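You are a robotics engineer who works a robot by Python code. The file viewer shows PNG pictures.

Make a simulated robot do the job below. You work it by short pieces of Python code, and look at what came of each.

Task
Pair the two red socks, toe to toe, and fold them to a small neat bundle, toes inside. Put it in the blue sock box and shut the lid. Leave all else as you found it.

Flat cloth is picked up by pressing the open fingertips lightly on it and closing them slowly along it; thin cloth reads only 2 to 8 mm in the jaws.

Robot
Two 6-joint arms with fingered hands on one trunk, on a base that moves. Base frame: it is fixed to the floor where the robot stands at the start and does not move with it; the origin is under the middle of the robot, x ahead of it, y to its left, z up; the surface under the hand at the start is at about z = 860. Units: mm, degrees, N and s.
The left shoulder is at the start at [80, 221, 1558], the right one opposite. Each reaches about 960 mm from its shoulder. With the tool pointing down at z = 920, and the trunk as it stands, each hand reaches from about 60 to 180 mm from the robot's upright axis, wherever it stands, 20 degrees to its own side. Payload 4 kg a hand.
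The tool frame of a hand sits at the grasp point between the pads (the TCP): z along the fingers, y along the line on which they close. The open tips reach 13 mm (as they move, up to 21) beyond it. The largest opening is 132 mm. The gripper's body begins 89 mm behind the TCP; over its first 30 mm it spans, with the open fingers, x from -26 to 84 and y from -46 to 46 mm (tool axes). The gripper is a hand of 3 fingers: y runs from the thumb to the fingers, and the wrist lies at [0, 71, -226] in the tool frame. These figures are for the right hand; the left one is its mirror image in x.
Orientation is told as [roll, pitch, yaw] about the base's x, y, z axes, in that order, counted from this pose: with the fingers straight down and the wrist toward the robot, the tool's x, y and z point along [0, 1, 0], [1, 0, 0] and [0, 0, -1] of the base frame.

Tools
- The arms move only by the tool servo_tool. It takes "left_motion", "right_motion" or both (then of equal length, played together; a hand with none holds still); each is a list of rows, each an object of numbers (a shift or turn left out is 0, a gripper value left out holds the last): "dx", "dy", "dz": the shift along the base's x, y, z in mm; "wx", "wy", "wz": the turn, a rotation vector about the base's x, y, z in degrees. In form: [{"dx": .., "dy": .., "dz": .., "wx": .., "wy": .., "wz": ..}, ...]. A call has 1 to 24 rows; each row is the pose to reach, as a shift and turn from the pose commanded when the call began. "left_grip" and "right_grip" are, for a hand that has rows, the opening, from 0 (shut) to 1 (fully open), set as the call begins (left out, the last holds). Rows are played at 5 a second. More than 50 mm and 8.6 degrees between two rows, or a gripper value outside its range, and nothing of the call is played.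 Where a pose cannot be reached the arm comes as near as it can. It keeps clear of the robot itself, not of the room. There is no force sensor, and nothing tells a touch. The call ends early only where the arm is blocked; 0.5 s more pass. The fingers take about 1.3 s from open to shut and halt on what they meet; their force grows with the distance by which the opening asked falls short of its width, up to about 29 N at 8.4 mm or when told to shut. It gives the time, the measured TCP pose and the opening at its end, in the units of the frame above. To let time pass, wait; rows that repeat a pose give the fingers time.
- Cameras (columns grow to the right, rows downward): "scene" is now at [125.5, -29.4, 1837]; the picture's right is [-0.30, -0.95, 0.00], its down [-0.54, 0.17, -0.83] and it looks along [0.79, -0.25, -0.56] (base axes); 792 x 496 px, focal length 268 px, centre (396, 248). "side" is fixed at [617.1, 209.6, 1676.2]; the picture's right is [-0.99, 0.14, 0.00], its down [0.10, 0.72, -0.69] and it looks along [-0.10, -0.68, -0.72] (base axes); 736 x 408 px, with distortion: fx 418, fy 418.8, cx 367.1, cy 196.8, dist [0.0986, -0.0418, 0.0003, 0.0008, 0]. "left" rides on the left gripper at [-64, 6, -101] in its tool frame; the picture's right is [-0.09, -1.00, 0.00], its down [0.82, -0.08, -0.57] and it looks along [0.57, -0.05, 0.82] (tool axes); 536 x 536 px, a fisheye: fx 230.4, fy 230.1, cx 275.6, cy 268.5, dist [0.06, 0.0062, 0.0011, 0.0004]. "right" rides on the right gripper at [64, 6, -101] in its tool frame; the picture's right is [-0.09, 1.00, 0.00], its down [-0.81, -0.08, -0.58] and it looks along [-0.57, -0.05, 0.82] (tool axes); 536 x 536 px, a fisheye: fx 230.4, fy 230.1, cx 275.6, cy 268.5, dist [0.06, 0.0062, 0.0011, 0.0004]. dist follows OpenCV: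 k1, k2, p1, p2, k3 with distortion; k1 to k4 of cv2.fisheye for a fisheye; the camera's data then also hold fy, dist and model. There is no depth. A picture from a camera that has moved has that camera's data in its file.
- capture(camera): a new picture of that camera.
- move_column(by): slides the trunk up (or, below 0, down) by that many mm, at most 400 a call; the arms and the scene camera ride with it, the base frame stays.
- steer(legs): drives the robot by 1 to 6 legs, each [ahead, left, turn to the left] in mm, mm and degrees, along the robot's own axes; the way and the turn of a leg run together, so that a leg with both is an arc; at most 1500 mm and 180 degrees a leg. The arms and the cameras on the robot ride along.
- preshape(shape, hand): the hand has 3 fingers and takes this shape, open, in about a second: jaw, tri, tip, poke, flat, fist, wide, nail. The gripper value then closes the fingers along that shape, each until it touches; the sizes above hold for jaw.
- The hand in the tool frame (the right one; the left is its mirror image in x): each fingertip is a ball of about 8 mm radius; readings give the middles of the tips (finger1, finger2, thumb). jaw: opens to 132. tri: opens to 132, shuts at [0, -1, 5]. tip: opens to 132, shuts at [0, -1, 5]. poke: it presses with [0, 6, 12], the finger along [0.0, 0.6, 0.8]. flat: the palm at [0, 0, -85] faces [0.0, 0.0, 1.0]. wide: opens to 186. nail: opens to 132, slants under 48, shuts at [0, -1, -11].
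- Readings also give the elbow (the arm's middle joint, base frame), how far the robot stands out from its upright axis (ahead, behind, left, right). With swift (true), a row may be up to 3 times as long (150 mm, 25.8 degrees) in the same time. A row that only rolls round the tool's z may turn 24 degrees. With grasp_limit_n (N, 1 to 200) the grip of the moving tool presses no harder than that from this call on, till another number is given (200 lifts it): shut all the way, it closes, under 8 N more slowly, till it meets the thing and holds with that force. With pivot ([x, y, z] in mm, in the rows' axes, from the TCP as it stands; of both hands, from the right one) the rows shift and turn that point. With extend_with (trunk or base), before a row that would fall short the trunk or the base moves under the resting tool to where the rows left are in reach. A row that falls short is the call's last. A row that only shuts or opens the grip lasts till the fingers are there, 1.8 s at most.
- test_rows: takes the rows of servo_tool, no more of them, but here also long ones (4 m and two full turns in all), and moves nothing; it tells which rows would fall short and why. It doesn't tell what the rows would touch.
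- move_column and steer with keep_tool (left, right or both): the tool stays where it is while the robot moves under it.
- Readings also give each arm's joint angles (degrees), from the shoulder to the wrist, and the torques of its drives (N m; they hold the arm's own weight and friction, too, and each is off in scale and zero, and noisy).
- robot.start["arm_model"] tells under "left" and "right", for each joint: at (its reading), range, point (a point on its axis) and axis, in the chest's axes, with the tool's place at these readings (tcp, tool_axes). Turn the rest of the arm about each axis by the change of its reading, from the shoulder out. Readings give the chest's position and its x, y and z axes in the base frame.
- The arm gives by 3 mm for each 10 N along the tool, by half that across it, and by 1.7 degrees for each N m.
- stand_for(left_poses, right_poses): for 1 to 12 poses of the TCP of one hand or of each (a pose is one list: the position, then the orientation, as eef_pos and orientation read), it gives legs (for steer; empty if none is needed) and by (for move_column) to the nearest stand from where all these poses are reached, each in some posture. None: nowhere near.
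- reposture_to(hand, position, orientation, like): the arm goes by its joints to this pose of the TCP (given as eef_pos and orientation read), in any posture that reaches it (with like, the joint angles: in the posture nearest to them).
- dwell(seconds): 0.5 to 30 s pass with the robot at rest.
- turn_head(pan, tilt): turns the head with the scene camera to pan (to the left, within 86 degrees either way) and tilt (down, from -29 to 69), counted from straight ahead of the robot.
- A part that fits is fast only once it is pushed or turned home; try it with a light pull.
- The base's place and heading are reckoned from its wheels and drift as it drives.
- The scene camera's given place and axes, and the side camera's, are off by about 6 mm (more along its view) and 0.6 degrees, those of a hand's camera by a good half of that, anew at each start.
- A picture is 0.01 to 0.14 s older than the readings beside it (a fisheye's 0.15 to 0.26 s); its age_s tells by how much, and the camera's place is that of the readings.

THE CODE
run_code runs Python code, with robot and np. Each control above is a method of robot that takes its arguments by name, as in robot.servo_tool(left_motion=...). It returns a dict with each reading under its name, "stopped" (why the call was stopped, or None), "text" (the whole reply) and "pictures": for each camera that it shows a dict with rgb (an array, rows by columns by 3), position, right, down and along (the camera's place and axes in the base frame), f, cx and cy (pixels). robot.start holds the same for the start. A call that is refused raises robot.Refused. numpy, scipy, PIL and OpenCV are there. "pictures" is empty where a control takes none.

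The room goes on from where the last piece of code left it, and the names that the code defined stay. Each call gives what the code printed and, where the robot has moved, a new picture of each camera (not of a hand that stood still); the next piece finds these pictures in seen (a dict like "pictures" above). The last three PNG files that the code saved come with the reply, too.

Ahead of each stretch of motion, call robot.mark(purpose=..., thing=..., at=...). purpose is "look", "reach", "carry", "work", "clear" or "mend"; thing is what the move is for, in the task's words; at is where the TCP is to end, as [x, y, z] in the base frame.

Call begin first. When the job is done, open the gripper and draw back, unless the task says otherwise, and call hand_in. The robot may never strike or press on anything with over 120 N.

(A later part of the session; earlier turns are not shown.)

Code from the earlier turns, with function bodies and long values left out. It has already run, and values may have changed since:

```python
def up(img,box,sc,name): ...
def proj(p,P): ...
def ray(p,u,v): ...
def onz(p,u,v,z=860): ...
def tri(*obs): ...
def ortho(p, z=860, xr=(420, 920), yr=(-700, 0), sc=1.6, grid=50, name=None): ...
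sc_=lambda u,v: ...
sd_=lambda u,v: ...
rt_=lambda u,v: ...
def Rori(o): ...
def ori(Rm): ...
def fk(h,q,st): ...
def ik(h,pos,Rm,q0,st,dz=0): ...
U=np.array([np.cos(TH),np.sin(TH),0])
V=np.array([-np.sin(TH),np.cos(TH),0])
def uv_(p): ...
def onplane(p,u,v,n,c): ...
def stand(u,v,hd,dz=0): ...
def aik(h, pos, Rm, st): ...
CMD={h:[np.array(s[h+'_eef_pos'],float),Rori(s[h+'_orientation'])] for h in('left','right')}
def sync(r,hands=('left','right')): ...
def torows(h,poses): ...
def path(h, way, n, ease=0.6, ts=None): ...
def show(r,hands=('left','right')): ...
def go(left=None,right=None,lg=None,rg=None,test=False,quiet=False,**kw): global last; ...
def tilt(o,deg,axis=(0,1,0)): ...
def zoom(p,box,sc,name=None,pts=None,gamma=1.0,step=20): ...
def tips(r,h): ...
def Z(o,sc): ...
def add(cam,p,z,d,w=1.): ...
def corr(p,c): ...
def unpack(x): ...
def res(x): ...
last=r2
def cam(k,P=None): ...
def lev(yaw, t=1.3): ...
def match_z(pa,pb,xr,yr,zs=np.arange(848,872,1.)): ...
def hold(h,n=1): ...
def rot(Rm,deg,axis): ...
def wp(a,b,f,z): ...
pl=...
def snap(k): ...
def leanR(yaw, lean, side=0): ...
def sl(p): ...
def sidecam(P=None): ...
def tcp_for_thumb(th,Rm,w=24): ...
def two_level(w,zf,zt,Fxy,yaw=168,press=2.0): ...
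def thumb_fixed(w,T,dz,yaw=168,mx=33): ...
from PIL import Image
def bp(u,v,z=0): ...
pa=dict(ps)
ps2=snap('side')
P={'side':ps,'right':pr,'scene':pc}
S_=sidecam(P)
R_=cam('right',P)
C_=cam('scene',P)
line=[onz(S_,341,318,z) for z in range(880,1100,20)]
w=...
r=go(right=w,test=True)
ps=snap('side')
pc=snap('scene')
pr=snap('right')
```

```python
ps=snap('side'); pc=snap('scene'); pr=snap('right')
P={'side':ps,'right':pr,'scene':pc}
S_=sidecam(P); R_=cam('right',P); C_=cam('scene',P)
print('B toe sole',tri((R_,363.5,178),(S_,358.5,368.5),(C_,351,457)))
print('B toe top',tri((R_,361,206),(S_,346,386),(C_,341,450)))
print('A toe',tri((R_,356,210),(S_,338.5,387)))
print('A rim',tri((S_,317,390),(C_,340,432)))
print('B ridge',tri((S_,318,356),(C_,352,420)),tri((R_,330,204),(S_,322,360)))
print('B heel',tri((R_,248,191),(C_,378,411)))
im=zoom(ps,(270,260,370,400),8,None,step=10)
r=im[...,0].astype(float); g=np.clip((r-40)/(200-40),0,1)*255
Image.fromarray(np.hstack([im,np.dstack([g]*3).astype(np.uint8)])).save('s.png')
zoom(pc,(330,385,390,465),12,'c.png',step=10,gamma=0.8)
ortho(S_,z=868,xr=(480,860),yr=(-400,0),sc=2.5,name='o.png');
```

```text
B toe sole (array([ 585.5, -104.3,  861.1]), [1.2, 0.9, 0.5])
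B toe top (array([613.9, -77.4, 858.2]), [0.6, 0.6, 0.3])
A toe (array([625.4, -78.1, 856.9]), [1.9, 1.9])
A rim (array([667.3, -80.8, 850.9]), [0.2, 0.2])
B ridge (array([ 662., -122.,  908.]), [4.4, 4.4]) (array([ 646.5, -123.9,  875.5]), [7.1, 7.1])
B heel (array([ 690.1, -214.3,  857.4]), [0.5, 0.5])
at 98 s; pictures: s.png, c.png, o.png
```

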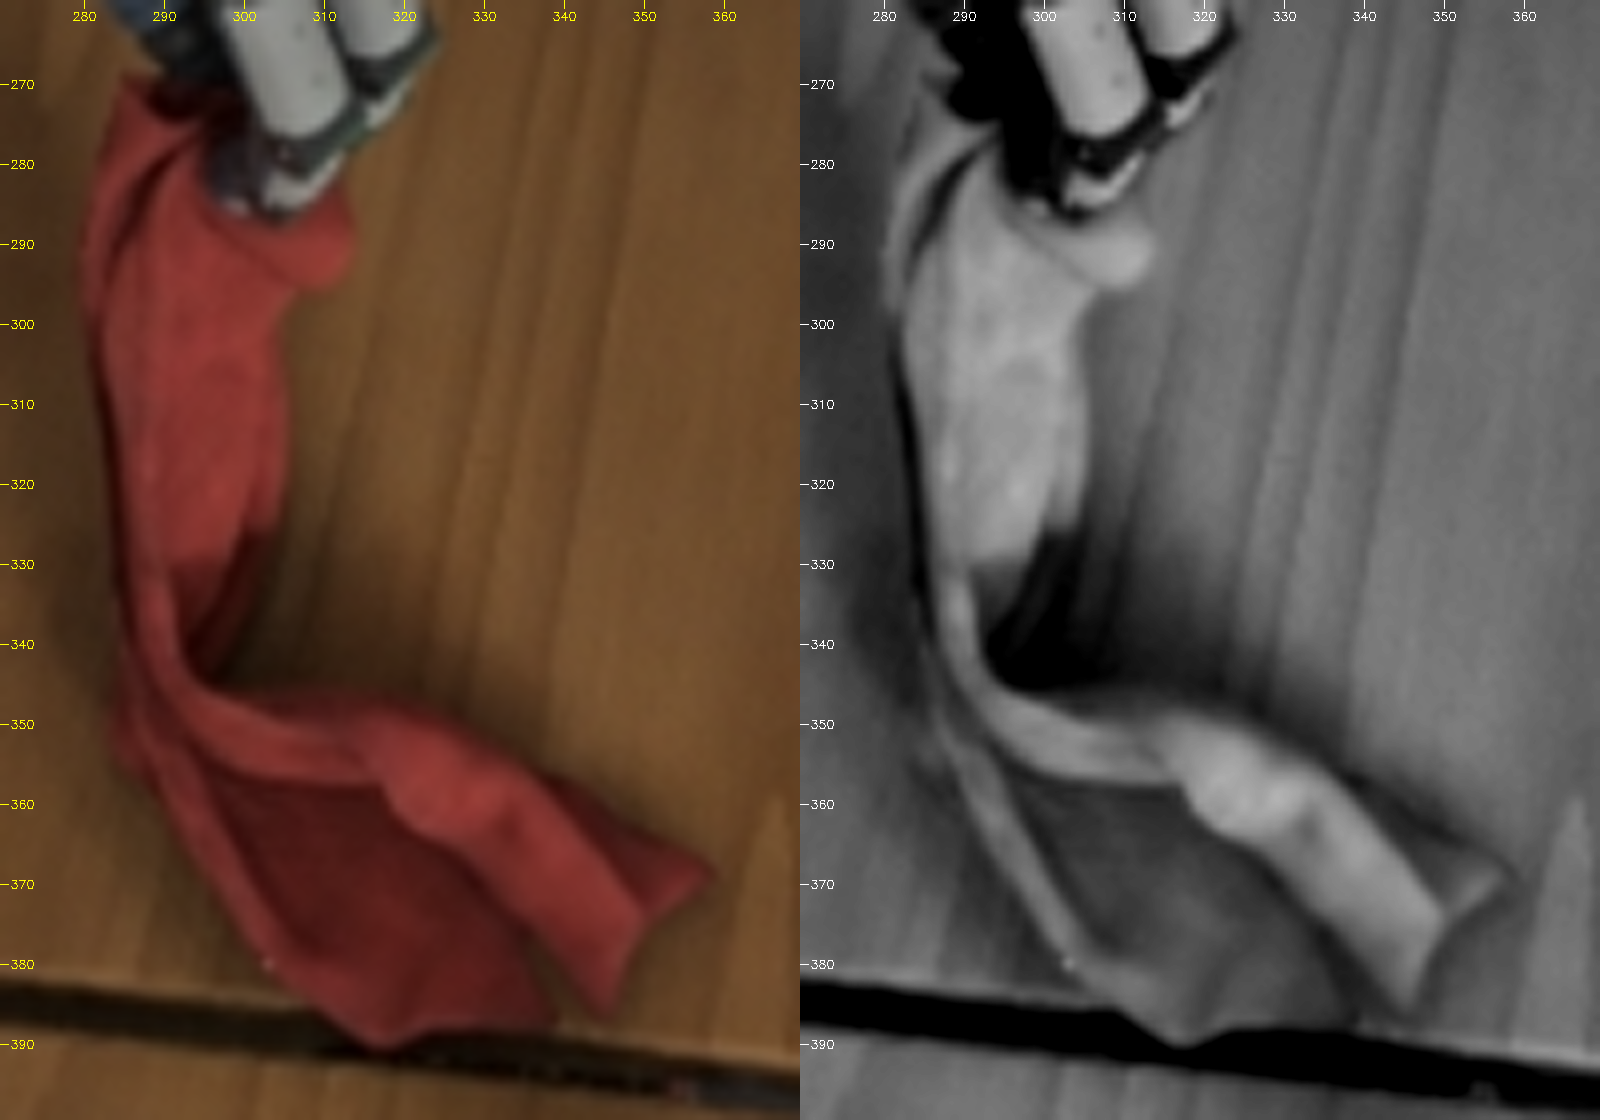

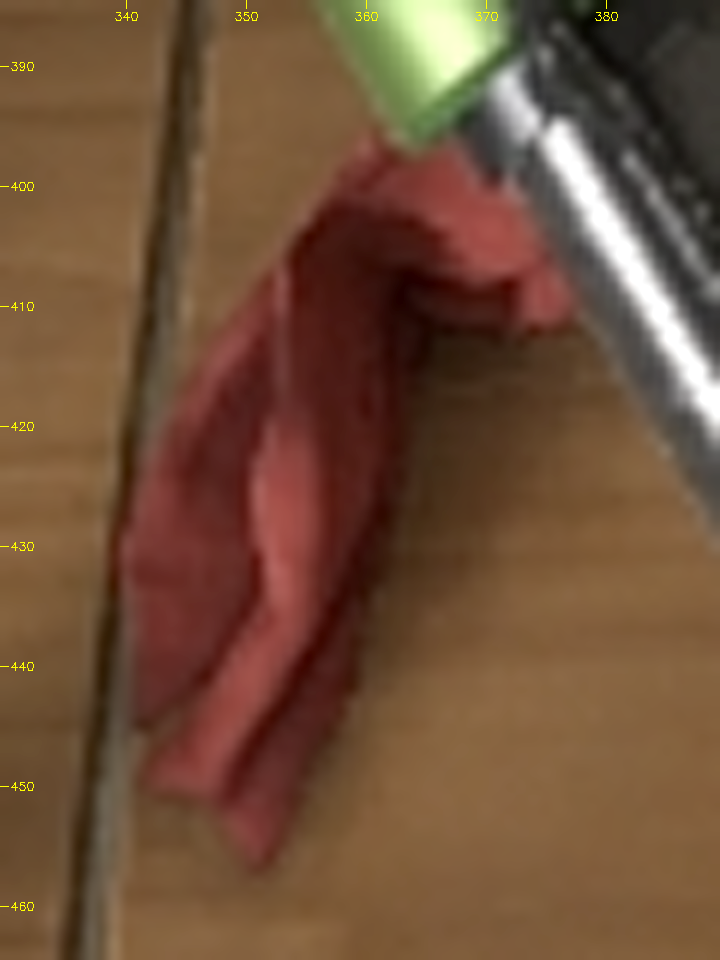

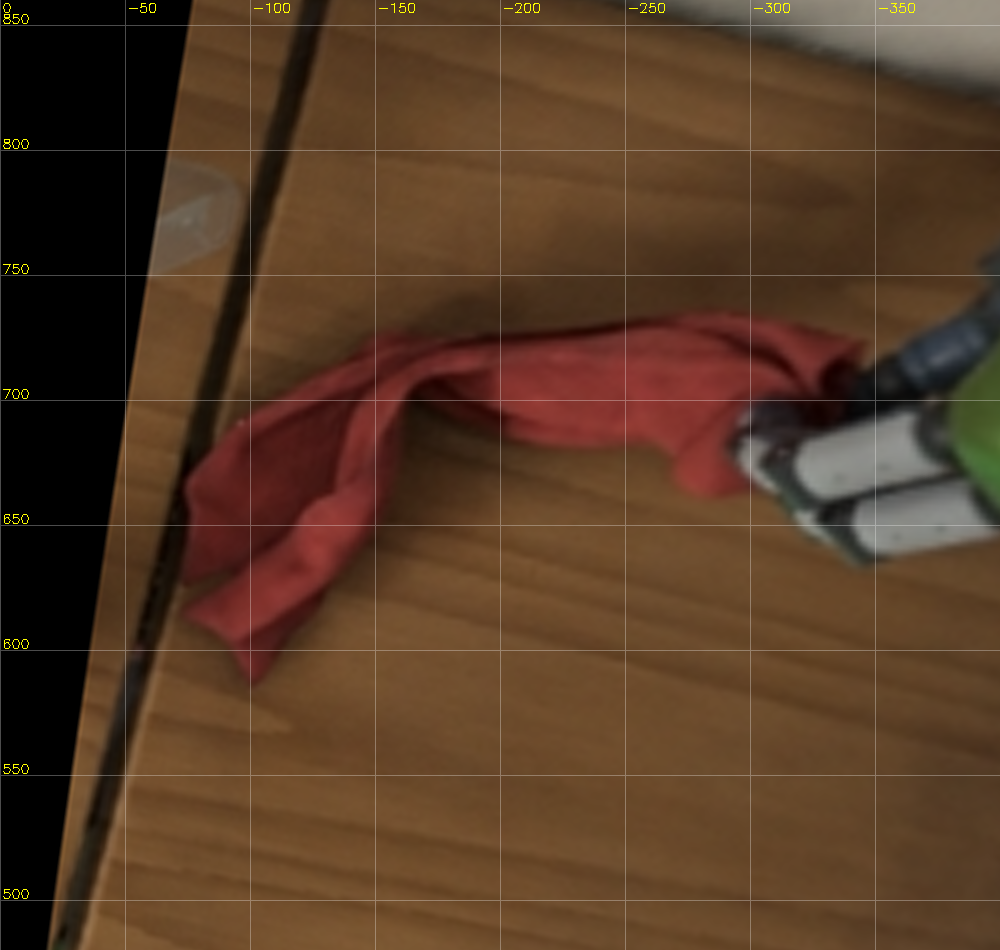

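```python
robot.mark(purpose='mend',thing='red socks, to lay them flat again',at=[693,-385,905])
way=[((660,-285,1012),leanR(130,10,0)),((668,-350,955),leanR(138,20,0)),((693,-388,905),leanR(148,27,0))]
w=path('right',way,10,ease=0.5,ts=[0,0.38,0.72,1])
def hull(pos,R):
    pts=np.array([[x,y,z] for x,y,z in [(28,-75,-36),(-28,-75,-36),(28,67,-36),(-28,67,-36),(84,-20,-101),(84,30,-101),(90,-20,-125),(90,30,-125),(-46,-46,-138),(46,-46,-138),(0,16,-226),(55,71,-226),(-55,71,-226),(0,0,13)]])
    return np.asarray(pos)+pts@R.T
for p_,R_m in w[4:]:
    H=hull(p_,R_m); print(p_.round(),'u max %.0f v min %.0f zmin %.0f'%((H@U).max(),(H@V).min(),H[:,2].min()),aik('right',p_,R_m,last)[0].round())
r=go(right=w,test=True)
if 'every row is in reach' in r['text']:
    go(right=w)
ps=snap('side'); pc=snap('scene'); pr=snap('right')
zoom(ps,(240,200,420,400),5,'s.png')
zoom(pc,(300,340,480,496),5,'c.png')
ortho(sidecam({'side':ps}),z=868,xr=(480,860),yr=(-450,-20),sc=2.5,name='o.png');
```

```text
[ 661. -309.  994.] u max 807 v min -236 zmin 981 [  -4.    9.    0.   93.  -20.  -85. -130.]
[ 665. -333.  972.] u max 823 v min -262 zmin 960 [   1.   11.    0.   87.  -16.  -82. -136.]
[ 669. -353.  951.] u max 839 v min -283 zmin 939 [   5.   13.    0.   80.  -12.  -78. -142.]
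[ 677. -369.  933.] u max 854 v min -297 zmin 921 [   7.   17.    0.   72.   -9.  -75. -148.]
[ 686. -381.  917.] u max 869 v min -306 zmin 905 [   8.   21.    0.   63.   -7.  -71. -152.]
[ 693. -388.  905.] u max 881 v min -310 zmin 893 [   9.   24.    0.   56.   -5.  -68. -155.]
every row is in reach
right fingertips at the last pose, as now bent (base frame): [[682.0, -396.0, 900.0], [694.0, -375.0, 902.0], [700.0, -393.0, 895.0]]
t 100.2 stopped None
right [ 692.6 -391.9  904.9] [ -0.2 -26.9 148. ] w 0.0 | cmd [ 693. -388.  905.] [  0. -27. 148.]
   tips [[11.0, 4.4, 5.8], [-12.0, 4.2, 5.2], [-0.5, -11.3, 3.7]] q [9.7, 23.0, 0.0, 58.3, -5.2, -69.0, -155.7] tq [0.99, 13.98, -1.2, 7.64, -0.05, -0.01, 0.12]
at 100 s; pictures: scene, right, side, s.png, c.png, o.png
```

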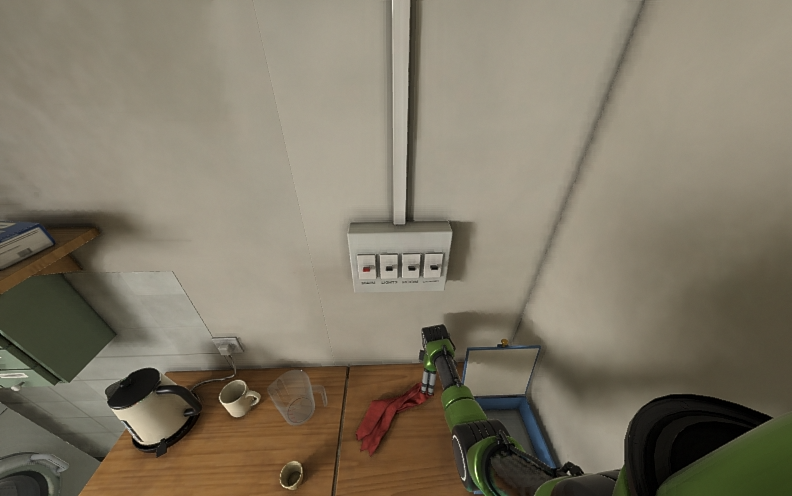

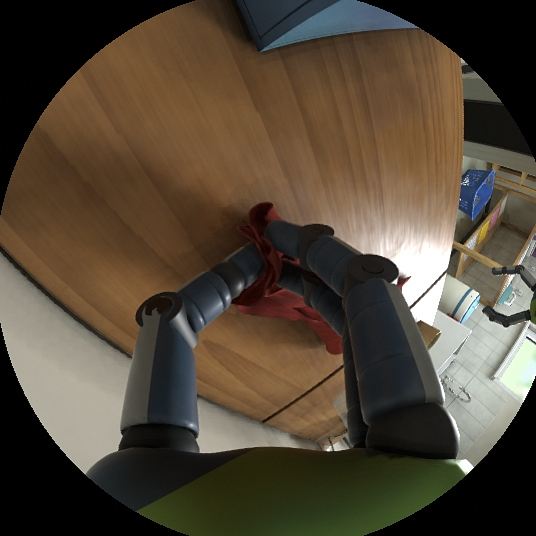

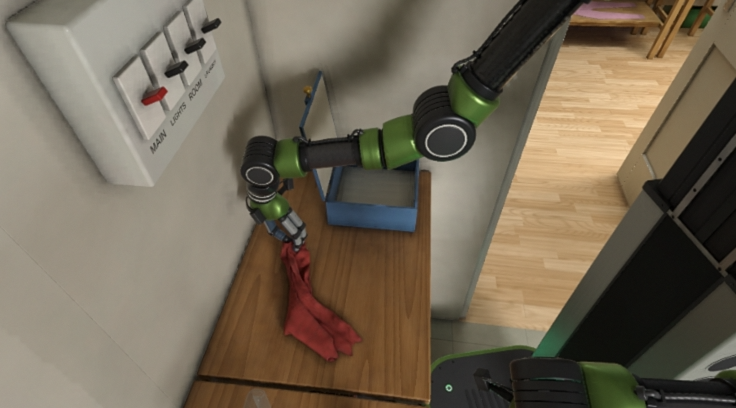

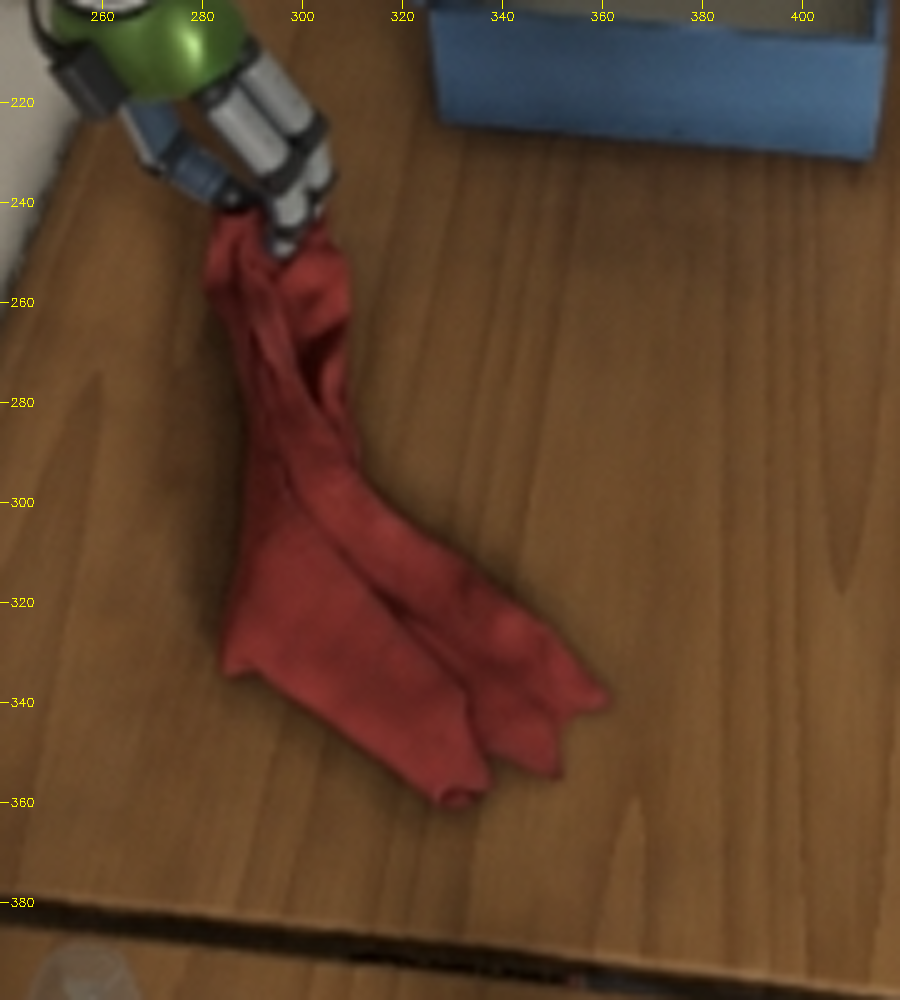

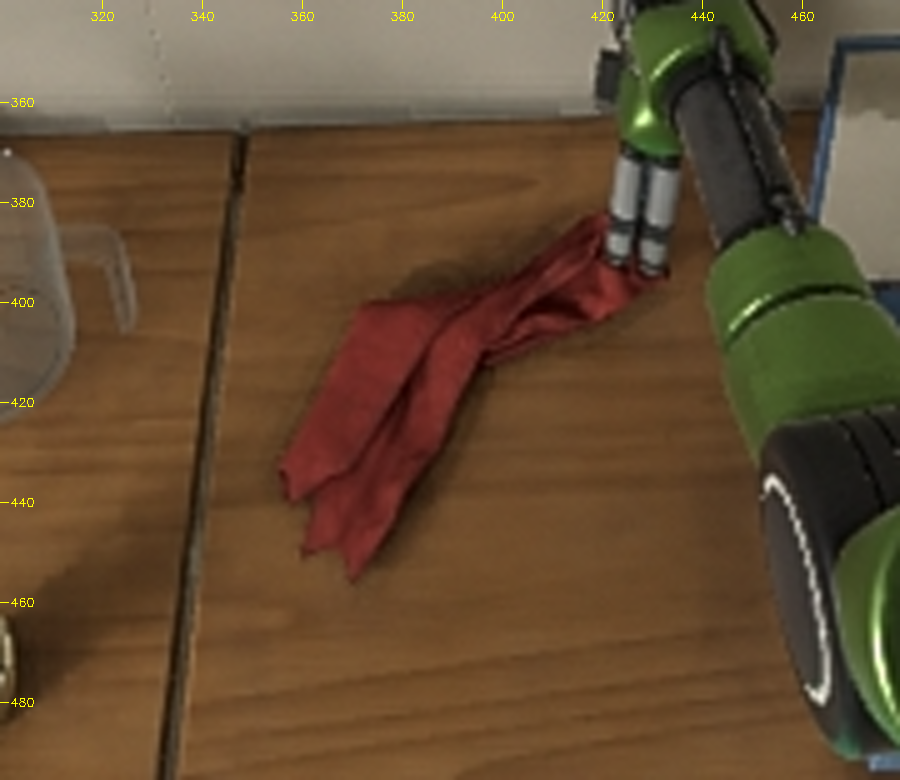

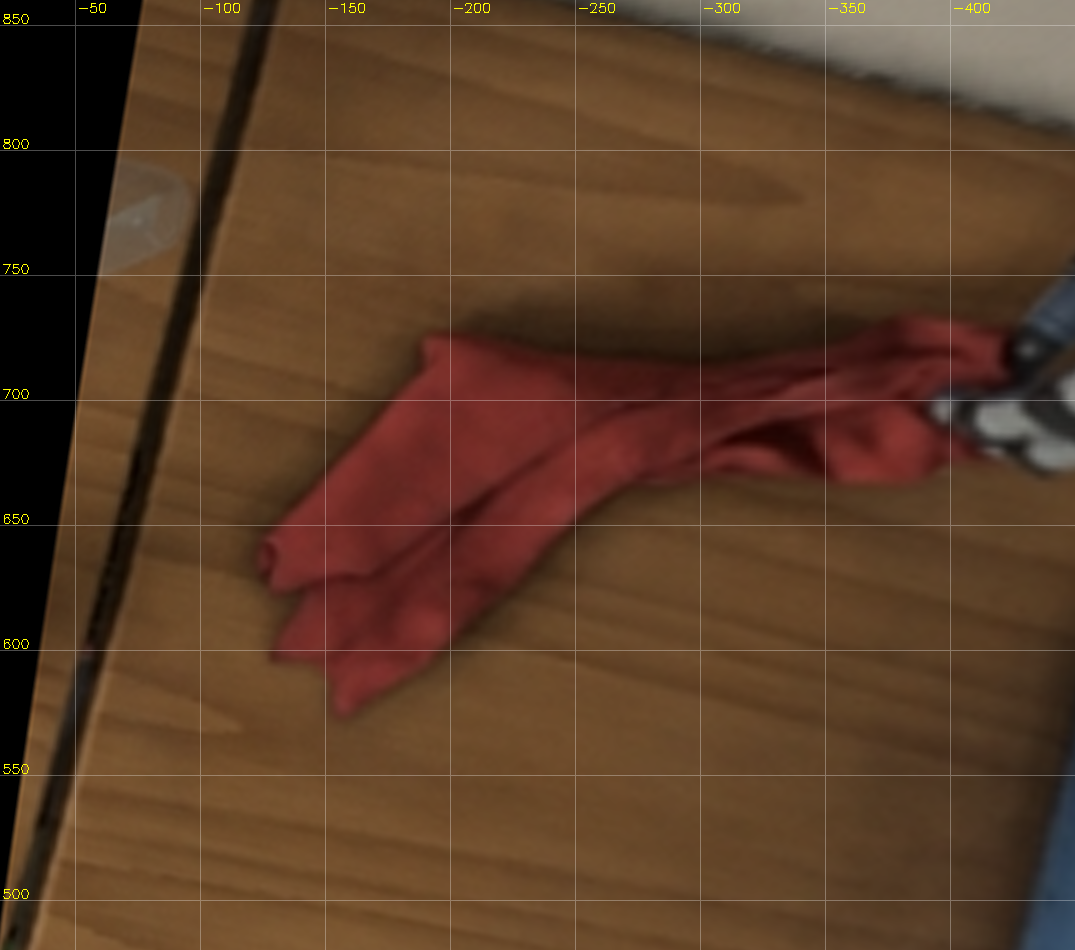

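```python
ims=[snap('side')['rgb'].astype(float) for i in range(8)]
pa=dict(snap('side')); pa['rgb']=np.mean(ims,0).astype(np.uint8)
S_=sidecam({'side':pa})
_,raw=ortho(S_,z=868,xr=(540,780),yr=(-440,-100),sc=4,grid=0)
r=raw[...,0].astype(float); g=np.clip((r-50)/(170-50),0,1)*255
Image.fromarray(np.dstack([g]*3).astype(np.uint8)).save('o.png')
p0=cam('side',robot.start['pictures'])
ortho(p0,z=865,xr=(430,900),yr=(-520,0),sc=2.2,name='o0.png')
ims=[snap('scene')['rgb'].astype(float) for i in range(8)]
pb=dict(snap('scene')); pb['rgb']=np.mean(ims,0).astype(np.uint8)
_,raw=ortho(cam('scene',{'scene':pb}),z=868,xr=(540,780),yr=(-440,-100),sc=4,grid=0)
Image.fromarray((255*(raw/255.)**0.75).astype(np.uint8)).save('c.png')
```

```text
at 100 s; pictures: o.png, o0.png, c.png
```

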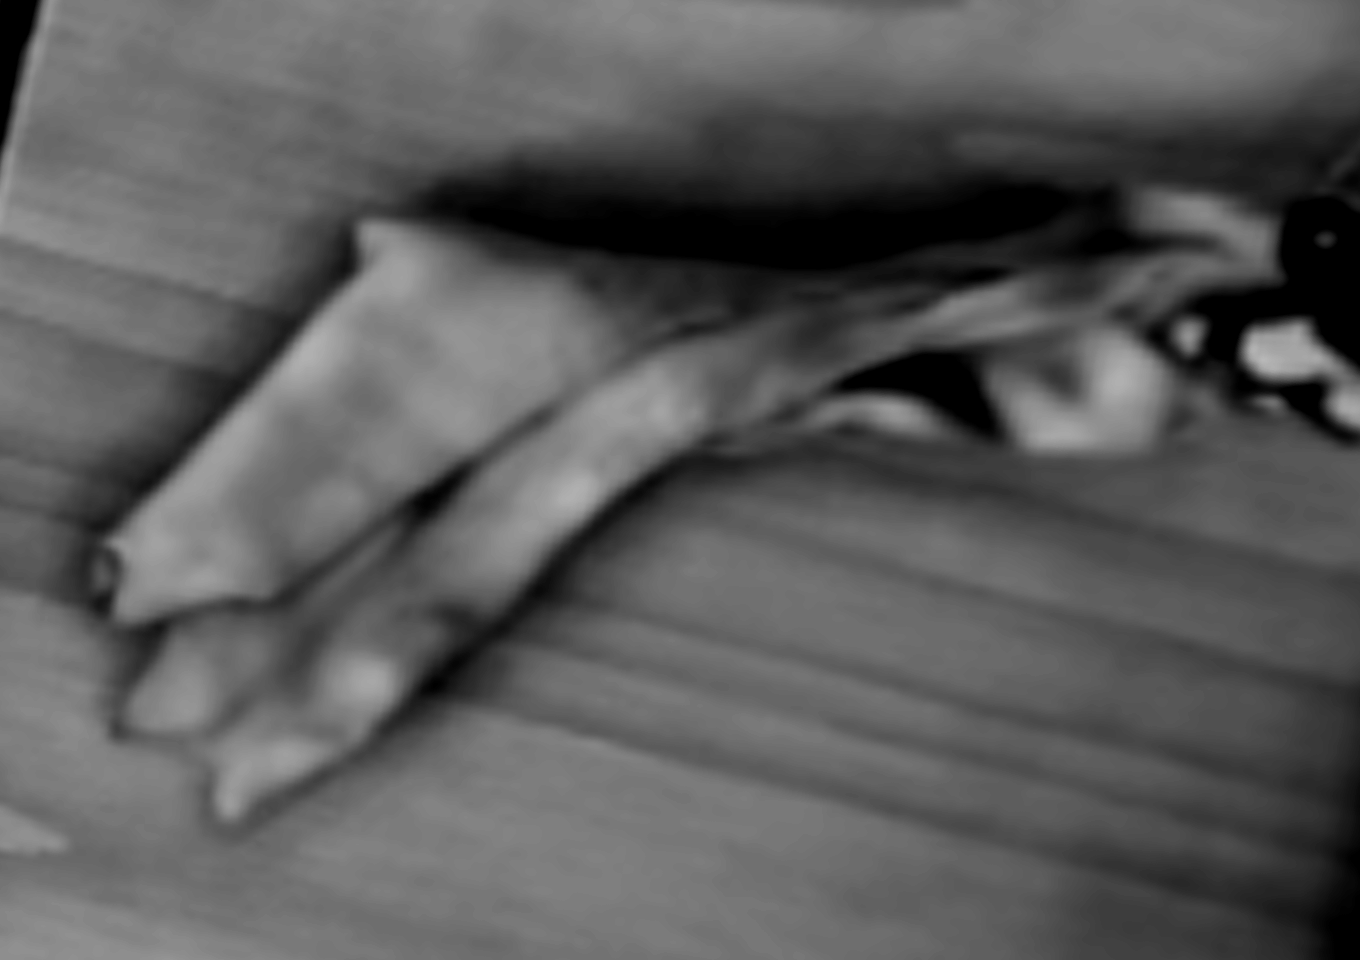

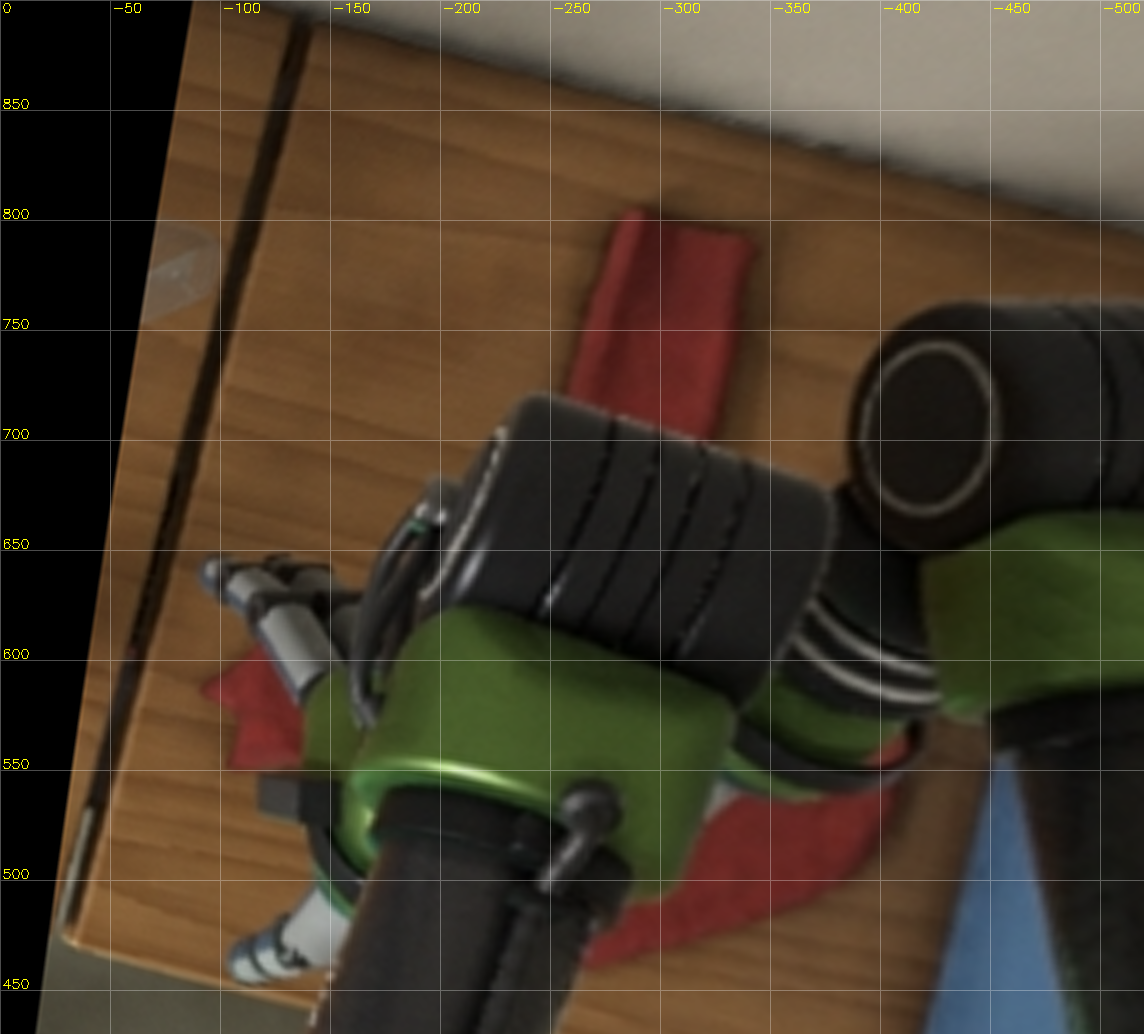

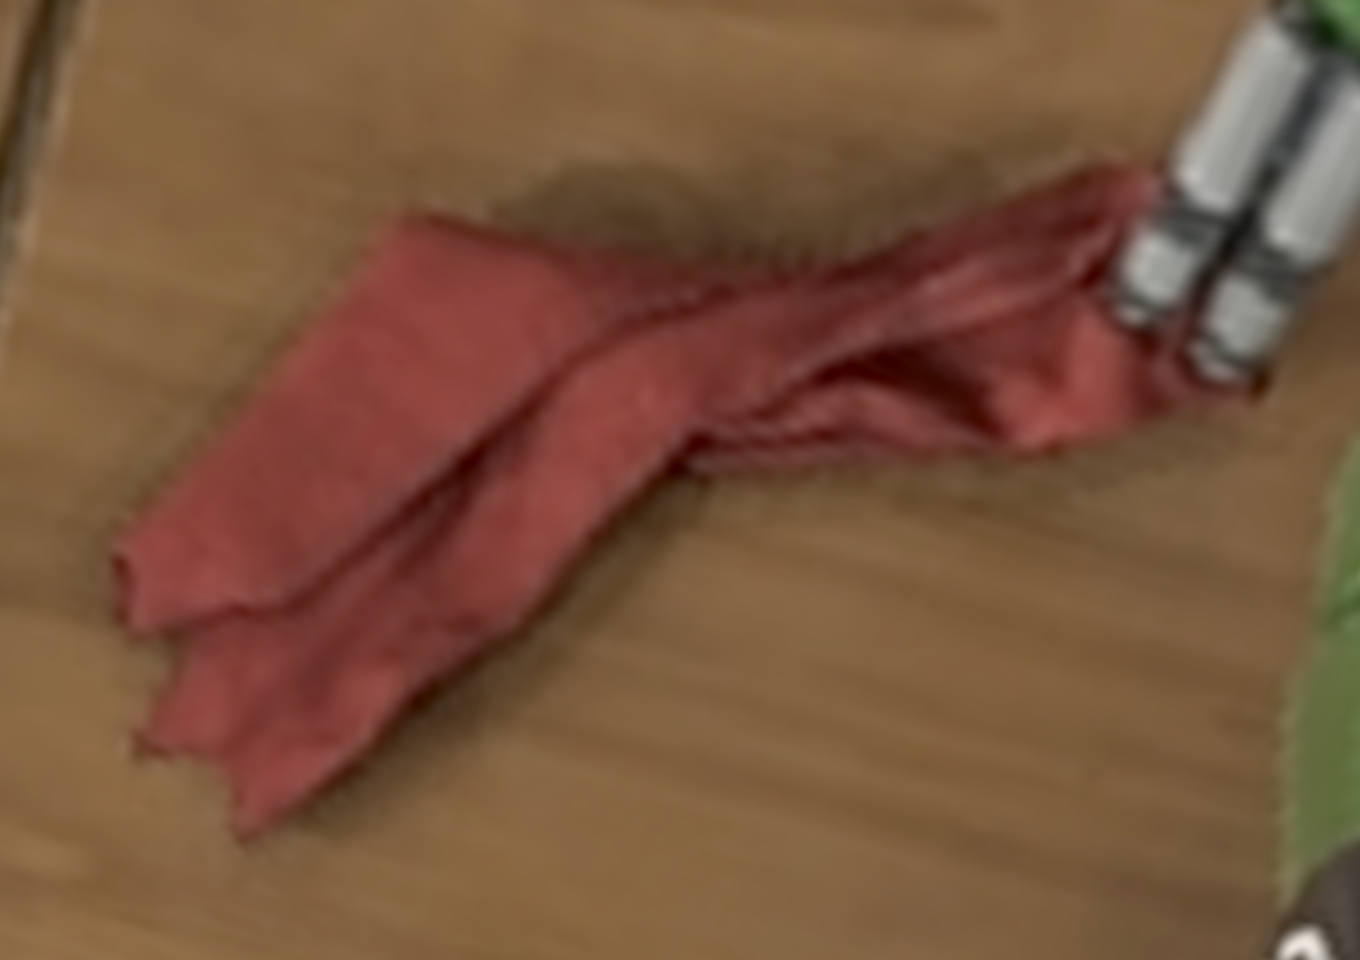

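```python
print(CMD['left'],last['left_eef_pos'],last['chest position'])
for pos,R in [((660,-160,925),lev(-52)),((660,-160,873),lev(-52)),((668,-170,873),lev(-52)),((612,-170,875),lev(-52)),((600,-170,1000),lev(0)),((540,-170,1040),lev(60)),((500,-180,1040),lev(100)),((535,-65,900),lev(105)),((620,-235,890),lev(125))]:
    q,D,pts=aik('left',pos,R,last); print(pos,q.round(),round(D),pts[3].round(),pts[5].round())
w=path('left',[((520,-50,975),lev(-5)),((658,-158,925),lev(-52))],14,ease=0.7)
r=go(left=w+[(np.array([664,-165,890.]),lev(-52)),(np.array([668,-170,873.]),lev(-52))],test=True)
```

```text
[array([395.,  85., 948.]), array([[-0.6,  0.7,  0.2],
       [ 0.8,  0.6,  0.2],
       [ 0. ,  0.3, -0.9]])] [396.7, 84.3, 946.0] [136.7, -110.6, 1558.5]
(660, -160, 925) [ -34.   42.    0.   27.  -12. -106.  -18.] 715 [ 444.  -43. 1308.] [ 700. -211. 1152.]
(660, -160, 873) [-34.  46.   0.  12. -12. -95. -16.] 746 [ 458.  -51. 1327.] [ 684. -201. 1115.]
(668, -170, 873) [-34.  47.   0.  12. -11. -96. -16.] 755 [ 458.  -54. 1330.] [ 686. -206. 1121.]
(612, -170, 875) [ -37.   40.    0.   22.   -9. -100.  -13.] 718 [ 426.  -50. 1296.] [ 653. -221. 1102.]
(600, -170, 1000) [ -32.   25.    0.   70.   24. -127.   41.] 631 [ 373.   11. 1235.] [ 666. -170. 1227.]
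(540, -170, 1040) [ -32.    8.    0.  100.   40. -103.  103.] 518 [ 287.   64. 1193.] [ 573. -113. 1267.]
(500, -180, 1040) [-40.  -2.   0. 112.  25. -80. 142.] 463 [ 230.   96. 1183.] [ 489. -115. 1267.]
(535, -65, 900) [-21.  -8.   0.  95.  34. -67. 117.] 543 [ 199.  116. 1182.] [ 518.   -2. 1127.]
(620, -235, 890) [-39.  16.   0.  64.  15. -44. 156.] 648 [ 322.   24. 1210.] [ 583. -181. 1117.]
left hand would fall short: row 3, 4, 5, 6, 7, 8, 9, 10, 11, 12, 13, 14, 15, 16 (row 3: joint 5 at its end (1 is at the shoulder); short by 8.0 mm and 2.0 degrees; no clear posture reaches the last pose from here; it does with the base 318.0 mm ahead and -318.0 to the left; it does with the tool turned by [-24.0, -18.0, 0.0] degrees about the base axes; with extend_with the robot looks for a place from which the rows are in reach)
left fingertips at the last pose, as now bent (base frame): [[687.0, -213.0, 869.0], [706.0, -198.0, 869.0], [642.0, -135.0, 867.0]]
at 100 s; pictures: scene, side
```

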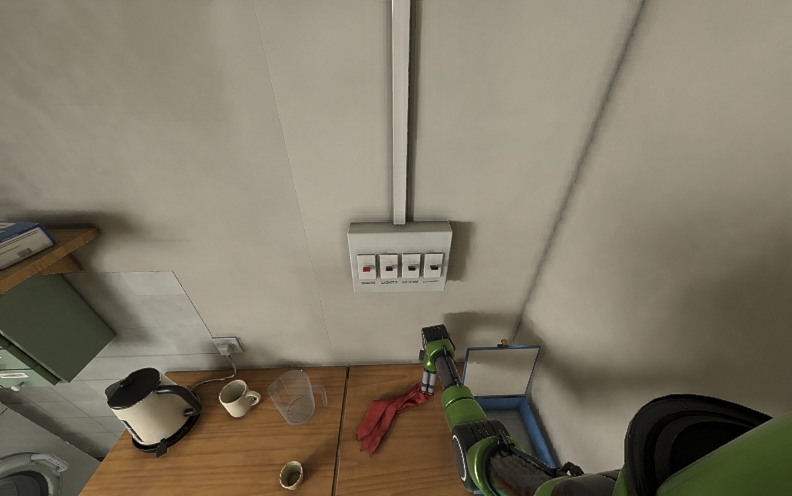

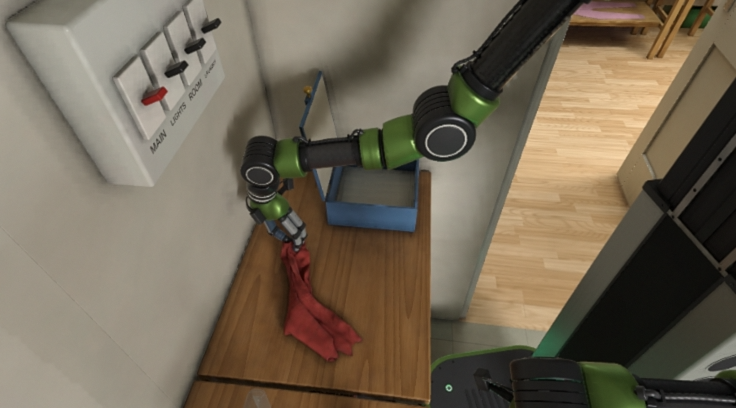

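```python
def st_(dz):
    s=dict(last); s['chest position']=np.array(last['chest position'])+[0,0,dz]; return s
for dz in (-60,-90,-120):
    print('dz',dz)
    for pos,R in [((660,-160,915),leanR(-52,10,0)),((668,-170,873),lev(-52)),((612,-170,875),lev(-52)),((612,-170,905),lev(-52)),((600,-170,980),leanR(0,25,0)),((540,-170,1040),leanR(60,10,0)),((500,-180,1040),lev(100)),((535,-65,900),lev(105)),((620,-235,890),lev(125))]:
        q,D,pts=aik('left',pos,R,st_(dz)); print('  L',pos,q.round(),round(D),pts[3].round(),pts[5].round())
    for pos,R in [(CMD['right'][0],CMD['right'][1]),((690,-385,1000),leanR(150,25,0)),((735,-285,905),leanR(165,27,0))]:
        q,D,pts=aik('right',pos,R,st_(dz)); print('  R',pos,q.round(),round(D),pts[3].round(),pts[5].round())
```

```text
dz -60
  L (660, -160, 915) [ -33.   29.    0.   61.  -11. -118.  -23.] 656 [ 390.   -1. 1188.] [ 679. -184. 1149.]
  L (668, -170, 873) [ -34.   49.    0.   16.  -11. -102.  -17.] 721 [ 465.  -59. 1280.] [ 708. -221. 1100.]
  L (612, -170, 875) [ -37.   30.    0.   50.  -11. -118.  -17.] 682 [ 388.  -22. 1195.] [ 653. -221. 1102.]
  L (612, -170, 905) [ -37.   29.    0.   58.  -11. -124.  -18.] 665 [ 381.  -17. 1189.] [ 653. -221. 1132.]
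  L (600, -170, 980) [ -39.   13.    0.   96.   11. -120.   43.] 538 [ 304.   38. 1142.] [ 569. -170. 1214.]
  L (540, -170, 1040) [ -37.   12.    0.  108.   32. -112.  111.] 485 [ 301.   45. 1139.] [ 555. -143. 1274.]
  L (500, -180, 1040) [-40.   1.   0. 119.  24. -90. 146.] 428 [ 246.   83. 1125.] [ 489. -115. 1267.]
  L (535, -65, 900) [-21.  -8.   0. 105.  32. -75. 123.] 496 [ 195.  117. 1122.] [ 518.   -2. 1127.]
  L (620, -235, 890) [-39.  15.   0.  77.  13. -55. 159.] 609 [ 313.   31. 1145.] [ 583. -181. 1117.]
  R [ 693. -388.  905.] [   9.   22.    0.   70.   -5.  -80. -156.] 632 [ 388. -356. 1166.] [ 727. -409. 1138.]
  R (690, -385, 1000) [   8.   21.    0.   87.   -6.  -94. -159.] 574 [ 384. -354. 1164.] [ 717. -400. 1234.]
  R (735, -285, 905) [  -3.   30.    0.   57.   -4.  -75. -161.] 667 [ 434. -316. 1194.] [ 773. -295. 1138.]
dz -90
  L (660, -160, 915) [ -33.   28.    0.   67.  -12. -123.  -24.] 640 [ 388.   -0. 1156.] [ 679. -184. 1149.]
  L (668, -170, 873) [ -34.   41.    0.   37.  -12. -114.  -20.] 704 [ 437.  -40. 1210.] [ 708. -222. 1100.]
  L (612, -170, 875) [ -37.   29.    0.   58.  -11. -124.  -18.] 665 [ 381.  -17. 1159.] [ 653. -221. 1102.]
  L (612, -170, 905) [ -37.   28.    0.   64.  -12. -129.  -20.] 649 [ 378.  -15. 1157.] [ 652. -221. 1132.]
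  L (600, -170, 980) [ -39.   14.    0.   99.   11. -125.   44.] 523 [ 310.   34. 1114.] [ 569. -170. 1214.]
  L (540, -170, 1040) [ -37.   14.    0.  110.   34. -116.  114.] 472 [ 311.   37. 1113.] [ 555. -144. 1274.]
  L (500, -180, 1040) [-40.   3.   0. 122.  24. -94. 148.] 413 [ 257.   74. 1097.] [ 489. -115. 1267.]
  L (535, -65, 900) [-21.  -8.   0. 110.  31. -79. 126.] 474 [ 197.  117. 1092.] [ 518.   -2. 1127.]
  L (620, -235, 890) [-39.  14.   0.  82.  12. -60. 161.] 591 [ 312.   32. 1115.] [ 583. -181. 1117.]
  R [ 693. -388.  905.] [   9.   22.    0.   75.   -5.  -85. -157.] 616 [ 386. -356. 1135.] [ 727. -409. 1138.]
  R (690, -385, 1000) [   8.   22.    0.   90.   -6.  -99. -160.] 560 [ 390. -355. 1137.] [ 717. -400. 1234.]
  R (735, -285, 905) [  -3.   29.    0.   63.   -4.  -80. -161.] 651 [ 430. -316. 1161.] [ 773. -295. 1138.]
dz -120
  L (660, -160, 915) [ -33.   28.    0.   72.  -12. -128.  -25.] 626 [ 388.   -1. 1127.] [ 679. -184. 1149.]
  L (668, -170, 873) [ -34.   38.    0.   46.  -13. -121.  -21.] 689 [ 428.  -34. 1169.] [ 708. -222. 1100.]
  L (612, -170, 875) [ -37.   28.    0.   64.  -12. -129.  -20.] 649 [ 378.  -15. 1127.] [ 652. -221. 1102.]
  L (612, -170, 905) [ -37.   28.    0.   69.  -13. -134.  -21.] 634 [ 378.  -14. 1126.] [ 652. -222. 1132.]
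  L (600, -170, 980) [ -39.   15.    0.  102.   12. -129.   45.] 509 [ 317.   28. 1088.] [ 569. -170. 1214.]
  L (540, -170, 1040) [ -37.   16.    0.  113.   35. -120.  117.] 460 [ 322.   29. 1089.] [ 555. -144. 1274.]
  L (500, -180, 1040) [-40.   6.   0. 125.  25. -99. 150.] 399 [ 270.   63. 1070.] [ 489. -115. 1267.]
  L (535, -65, 900) [-21.  -7.   0. 114.  31. -84. 128.] 453 [ 201.  115. 1062.] [ 518.   -2. 1127.]
  L (620, -235, 890) [-39.  15.   0.  87.  12. -65. 162.] 573 [ 313.   31. 1086.] [ 583. -181. 1117.]
  R [ 693. -388.  905.] [   9.   22.    0.   79.   -5.  -90. -157.] 600 [ 388. -357. 1106.] [ 727. -409. 1138.]
  R (690, -385, 1000) [   8.   24.    0.   93.   -6. -103. -160.] 549 [ 399. -356. 1112.] [ 717. -400. 1234.]
  R (735, -285, 905) [  -3.   29.    0.   68.   -4.  -85. -162.] 637 [ 430. -316. 1131.] [ 773. -295. 1138.]
at 100 s; pictures: none, as the robot has not moved
```

```python
for dz in (0,-20,-35,-50):
    for yaw in (-52,-62,-72):
        s='dz %d yaw %d: '%(dz,yaw)
        for pos,l in [((660,-160,873),0),((666,-168,873),0),((660,-160,895),0),((608,-166,875),0),((608,-166,895),0),((608,-166,895),8)]:
            q,D,pts=aik('left',pos,leanR(yaw,l+1.3),st_(dz)); s+=' D%d j6 %d |'%(D,q[5])
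        print(s)
for yaw in (-200,-210,-220,128):
    print(yaw,aik('left',(660,-160,873),lev(yaw),last)[:2],aik('left',(608,-166,873),lev(yaw),last)[:2])
```

```text
dz 0 yaw -52:  D745 j6 -95 | D753 j6 -95 | D732 j6 -96 | D714 j6 -102 | D701 j6 -109 | D673 j6 -108 |
dz 0 yaw -62:  D742 j6 -93 | D749 j6 -93 | D728 j6 -94 | D711 j6 -102 | D698 j6 -108 | D671 j6 -106 |
dz 0 yaw -72:  D737 j6 -90 | D744 j6 -91 | D724 j6 -91 | D707 j6 -101 | D694 j6 -106 | D669 j6 -104 |
dz -20 yaw -52:  D733 j6 -96 | D741 j6 -97 | D720 j6 -99 | D701 j6 -109 | D689 j6 -114 | D660 j6 -112 |
dz -20 yaw -62:  D730 j6 -94 | D737 j6 -95 | D717 j6 -101 | D698 j6 -108 | D686 j6 -113 | D658 j6 -110 |
dz -20 yaw -72:  D725 j6 -91 | D732 j6 -92 | D712 j6 -101 | D694 j6 -106 | D681 j6 -111 | D656 j6 -108 |
dz -35 yaw -52:  D724 j6 -97 | D732 j6 -98 | D712 j6 -108 | D692 j6 -113 | D680 j6 -117 | D651 j6 -115 |
dz -35 yaw -62:  D721 j6 -95 | D728 j6 -95 | D708 j6 -107 | D689 j6 -111 | D677 j6 -116 | D649 j6 -113 |
dz -35 yaw -72:  D716 j6 -98 | D723 j6 -93 | D703 j6 -106 | D684 j6 -110 | D672 j6 -114 | D647 j6 -111 |
dz -50 yaw -52:  D716 j6 -105 | D723 j6 -99 | D703 j6 -112 | D683 j6 -116 | D671 j6 -120 | D642 j6 -117 |
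dz -50 yaw -62:  D712 j6 -105 | D720 j6 -99 | D700 j6 -111 | D680 j6 -115 | D668 j6 -119 | D640 j6 -116 |
dz -50 yaw -72:  D707 j6 -104 | D715 j6 -101 | D695 j6 -109 | D675 j6 -113 | D663 j6 -116 | D638 j6 -113 |
-200 (array([ -33.2,   15.1,    0. ,   63.1,  -12.1,  -40.9, -160.9]), np.float64(651.0903872444533)) (array([ -37.6,    8.2,    0. ,   72.4,  -15.3,  -44.3, -155.4]), np.float64(623.8506225321433))
-210 (array([ -31.8,   14.9,    0. ,   63.4,   -1.2,  -39.7, -178.1]), np.float64(650.1068743720323)) (array([ -36.1,    7.8,    0. ,   72.8,   -5.2,  -42.3, -171.7]), np.float64(622.3202728973329))
-220 (array([-30.3,  15. ,   0. ,  63.2,   9.8, -40.5, 164.6]), np.float64(650.7362114951773)) (array([-34.6,   7.8,   0. ,  72.8,   5.5, -42.3, 171.3]), np.float64(622.3394039917827))
128 (array([-28.7,  15.8,   0. ,  62.1,  21.4, -43.8, 145.3]), np.float64(653.5827737551654)) (array([-32.8,   8.3,   0. ,  72.2,  17.4, -44.9, 151.9]), np.float64(624.4025300478983))
at 100 s; pictures: none, as the robot has not moved
```

```python
def hullL(pos,R,half=45):
    pts=np.array([[x,y,z] for x,y,z in [(28,-80,-36),(-28,-80,-36),(28,75,-36),(-28,75,-36),(-84,-20,-101),(-84,30,-101),(20,half+8,13),(-20,half+8,13),(0,-half-8,13)]])
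    return np.asarray(pos)+pts@R.T
def chk(h,w,dz=0,cup=True):
    for p_,R_m in w:
        q,D,pts=aik(h,p_,R_m,st_(dz)); H=hullL(p_,R_m) if h=='left' else hull(p_,R_m)
        dc=np.hypot(H[:,0]-590,H[:,1]-60)
        print(p_.round(),q.round(),round(D),'zmin %.0f cup %.0f umax %.0f vmin %.0f'%(H[:,2].min(),dc.min(),(H@U).max(),(H@V).min()))
w=path('left',[((490,-45,950),leanR(28,24,0)),((590,-125,940),leanR(-15,26,0)),((652,-152,918),leanR(-60,14,0))],15,ease=0.6)
chk('left',w,0)
r=go(left=w+[(np.array([657,-157,890.]),leanR(-60,6,0)),(np.array([660,-160,873.]),lev(-60))],test=True)
```

```text
[410.  62. 949.] [ -17.  -27.    0.  120.   17. -105.   58.] 427 zmin 919 cup 116 umax 448 vmin 70
[431.  31. 949.] [ -23.  -23.    0.  117.   17. -105.   62.] 440 zmin 919 cup 97 umax 471 vmin 42
[456.  -4. 950.] [ -29.  -18.    0.  113.   16. -104.   64.] 458 zmin 918 cup 92 umax 501 vmin 12
[482. -36. 950.] [ -33.  -13.    0.  109.   15. -104.   65.] 478 zmin 917 cup 87 umax 534 vmin -16
[507. -61. 950.] [ -35.   -8.    0.  105.   14. -105.   58.] 497 zmin 916 cup 87 umax 566 vmin -35
[532. -84. 948.] [ -35.   -4.    0.  100.   12. -107.   49.] 518 zmin 914 cup 106 umax 596 vmin -50
[ 556. -103.  945.] [ -35.   -0.    0.   96.    9. -107.   38.] 537 zmin 911 cup 134 umax 622 vmin -58
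[ 577. -118.  942.] [ -34.    3.    0.   91.    7. -107.   27.] 555 zmin 908 cup 163 umax 644 vmin -60
[ 595. -128.  939.] [ -34.    6.    0.   87.    4. -108.   16.] 572 zmin 905 cup 151 umax 663 vmin -58
[ 611. -136.  935.] [ -33.   11.    0.   81.    1. -109.    5.] 594 zmin 903 cup 138 umax 685 vmin -60
[ 624. -143.  931.] [ -33.   15.    0.   75.   -3. -109.   -4.] 614 zmin 901 cup 130 umax 703 vmin -59
[ 635. -147.  927.] [ -32.   18.    0.   70.   -6. -109.  -13.] 632 zmin 898 cup 127 umax 717 vmin -57
[ 643. -150.  924.] [ -32.   21.    0.   65.   -9. -108.  -20.] 647 zmin 896 cup 127 umax 726 vmin -54
[ 648. -152.  920.] [ -32.   23.    0.   60.  -11. -107.  -25.] 658 zmin 894 cup 129 umax 731 vmin -50
[ 652. -152.  918.] [ -32.   25.    0.   58.  -12. -106.  -29.] 665 zmin 893 cup 131 umax 734 vmin -49
left hand would fall short: row 17 (row 17: the arm is stretched; short by 12.0 mm and 3.0 degrees; the last pose is in reach with the trunk moved by -50.0 mm; with extend_with the robot looks for a place from which the rows are in reach)
left fingertips at the last pose, as now bent (base frame): [[673.0, -205.0, 869.0], [694.0, -193.0, 869.0], [639.0, -122.0, 867.0]]
at 100 s; pictures: scene, side
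```

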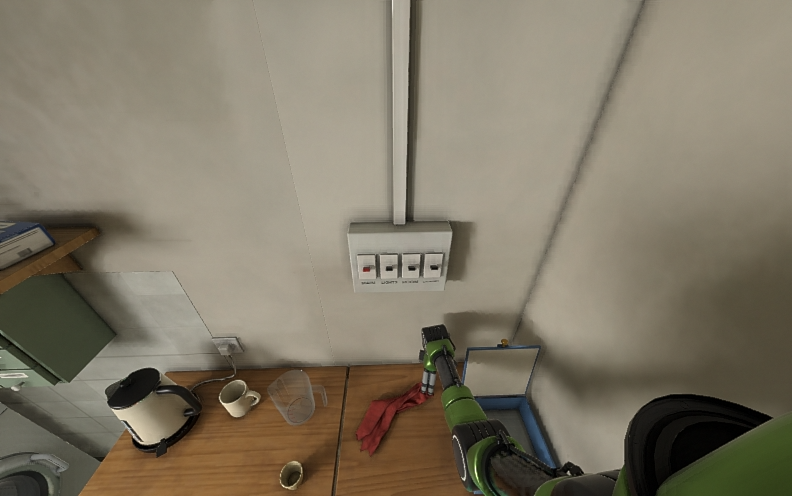

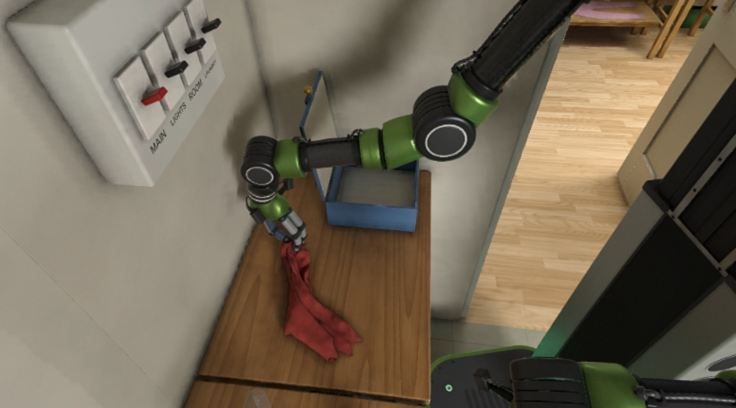

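```python
robot.mark(purpose='reach',thing="the upper red sock's toe",at=[660,-160,873])
w=path('left',[((490,-45,950),leanR(28,24,0)),((590,-125,942),leanR(-15,26,0)),((650,-150,920),leanR(-58,17,0))],16,ease=0.5)
go(left=w,lg=34/132,grasp_limit_n=200)
pl=snap('left'); ps=snap('side'); pc=snap('scene')
L_=cam('left',{'left':pl})
ortho(L_,z=870,xr=(540,780),yr=(-340,-70),sc=4,name='o.png')
Image.fromarray(pl['rgb']).resize((1072,1072),Image.LANCZOS).save('l.png')
```

```text
Traceback (most recent call last):
  File "code80", line 3, in <module>
    go(left=w,lg=34/132,grasp_limit_n=200)
    ~~^^^^^^^^^^^^^^^^^^^^^^^^^^^^^^^^^^^^
  File "code7", line 41, in go
    r=robot.servo_tool(**a,**kw); last=r
Refused: row 7 steps farther than a row can; nothing moved
at 100 s; pictures: scene, side
```

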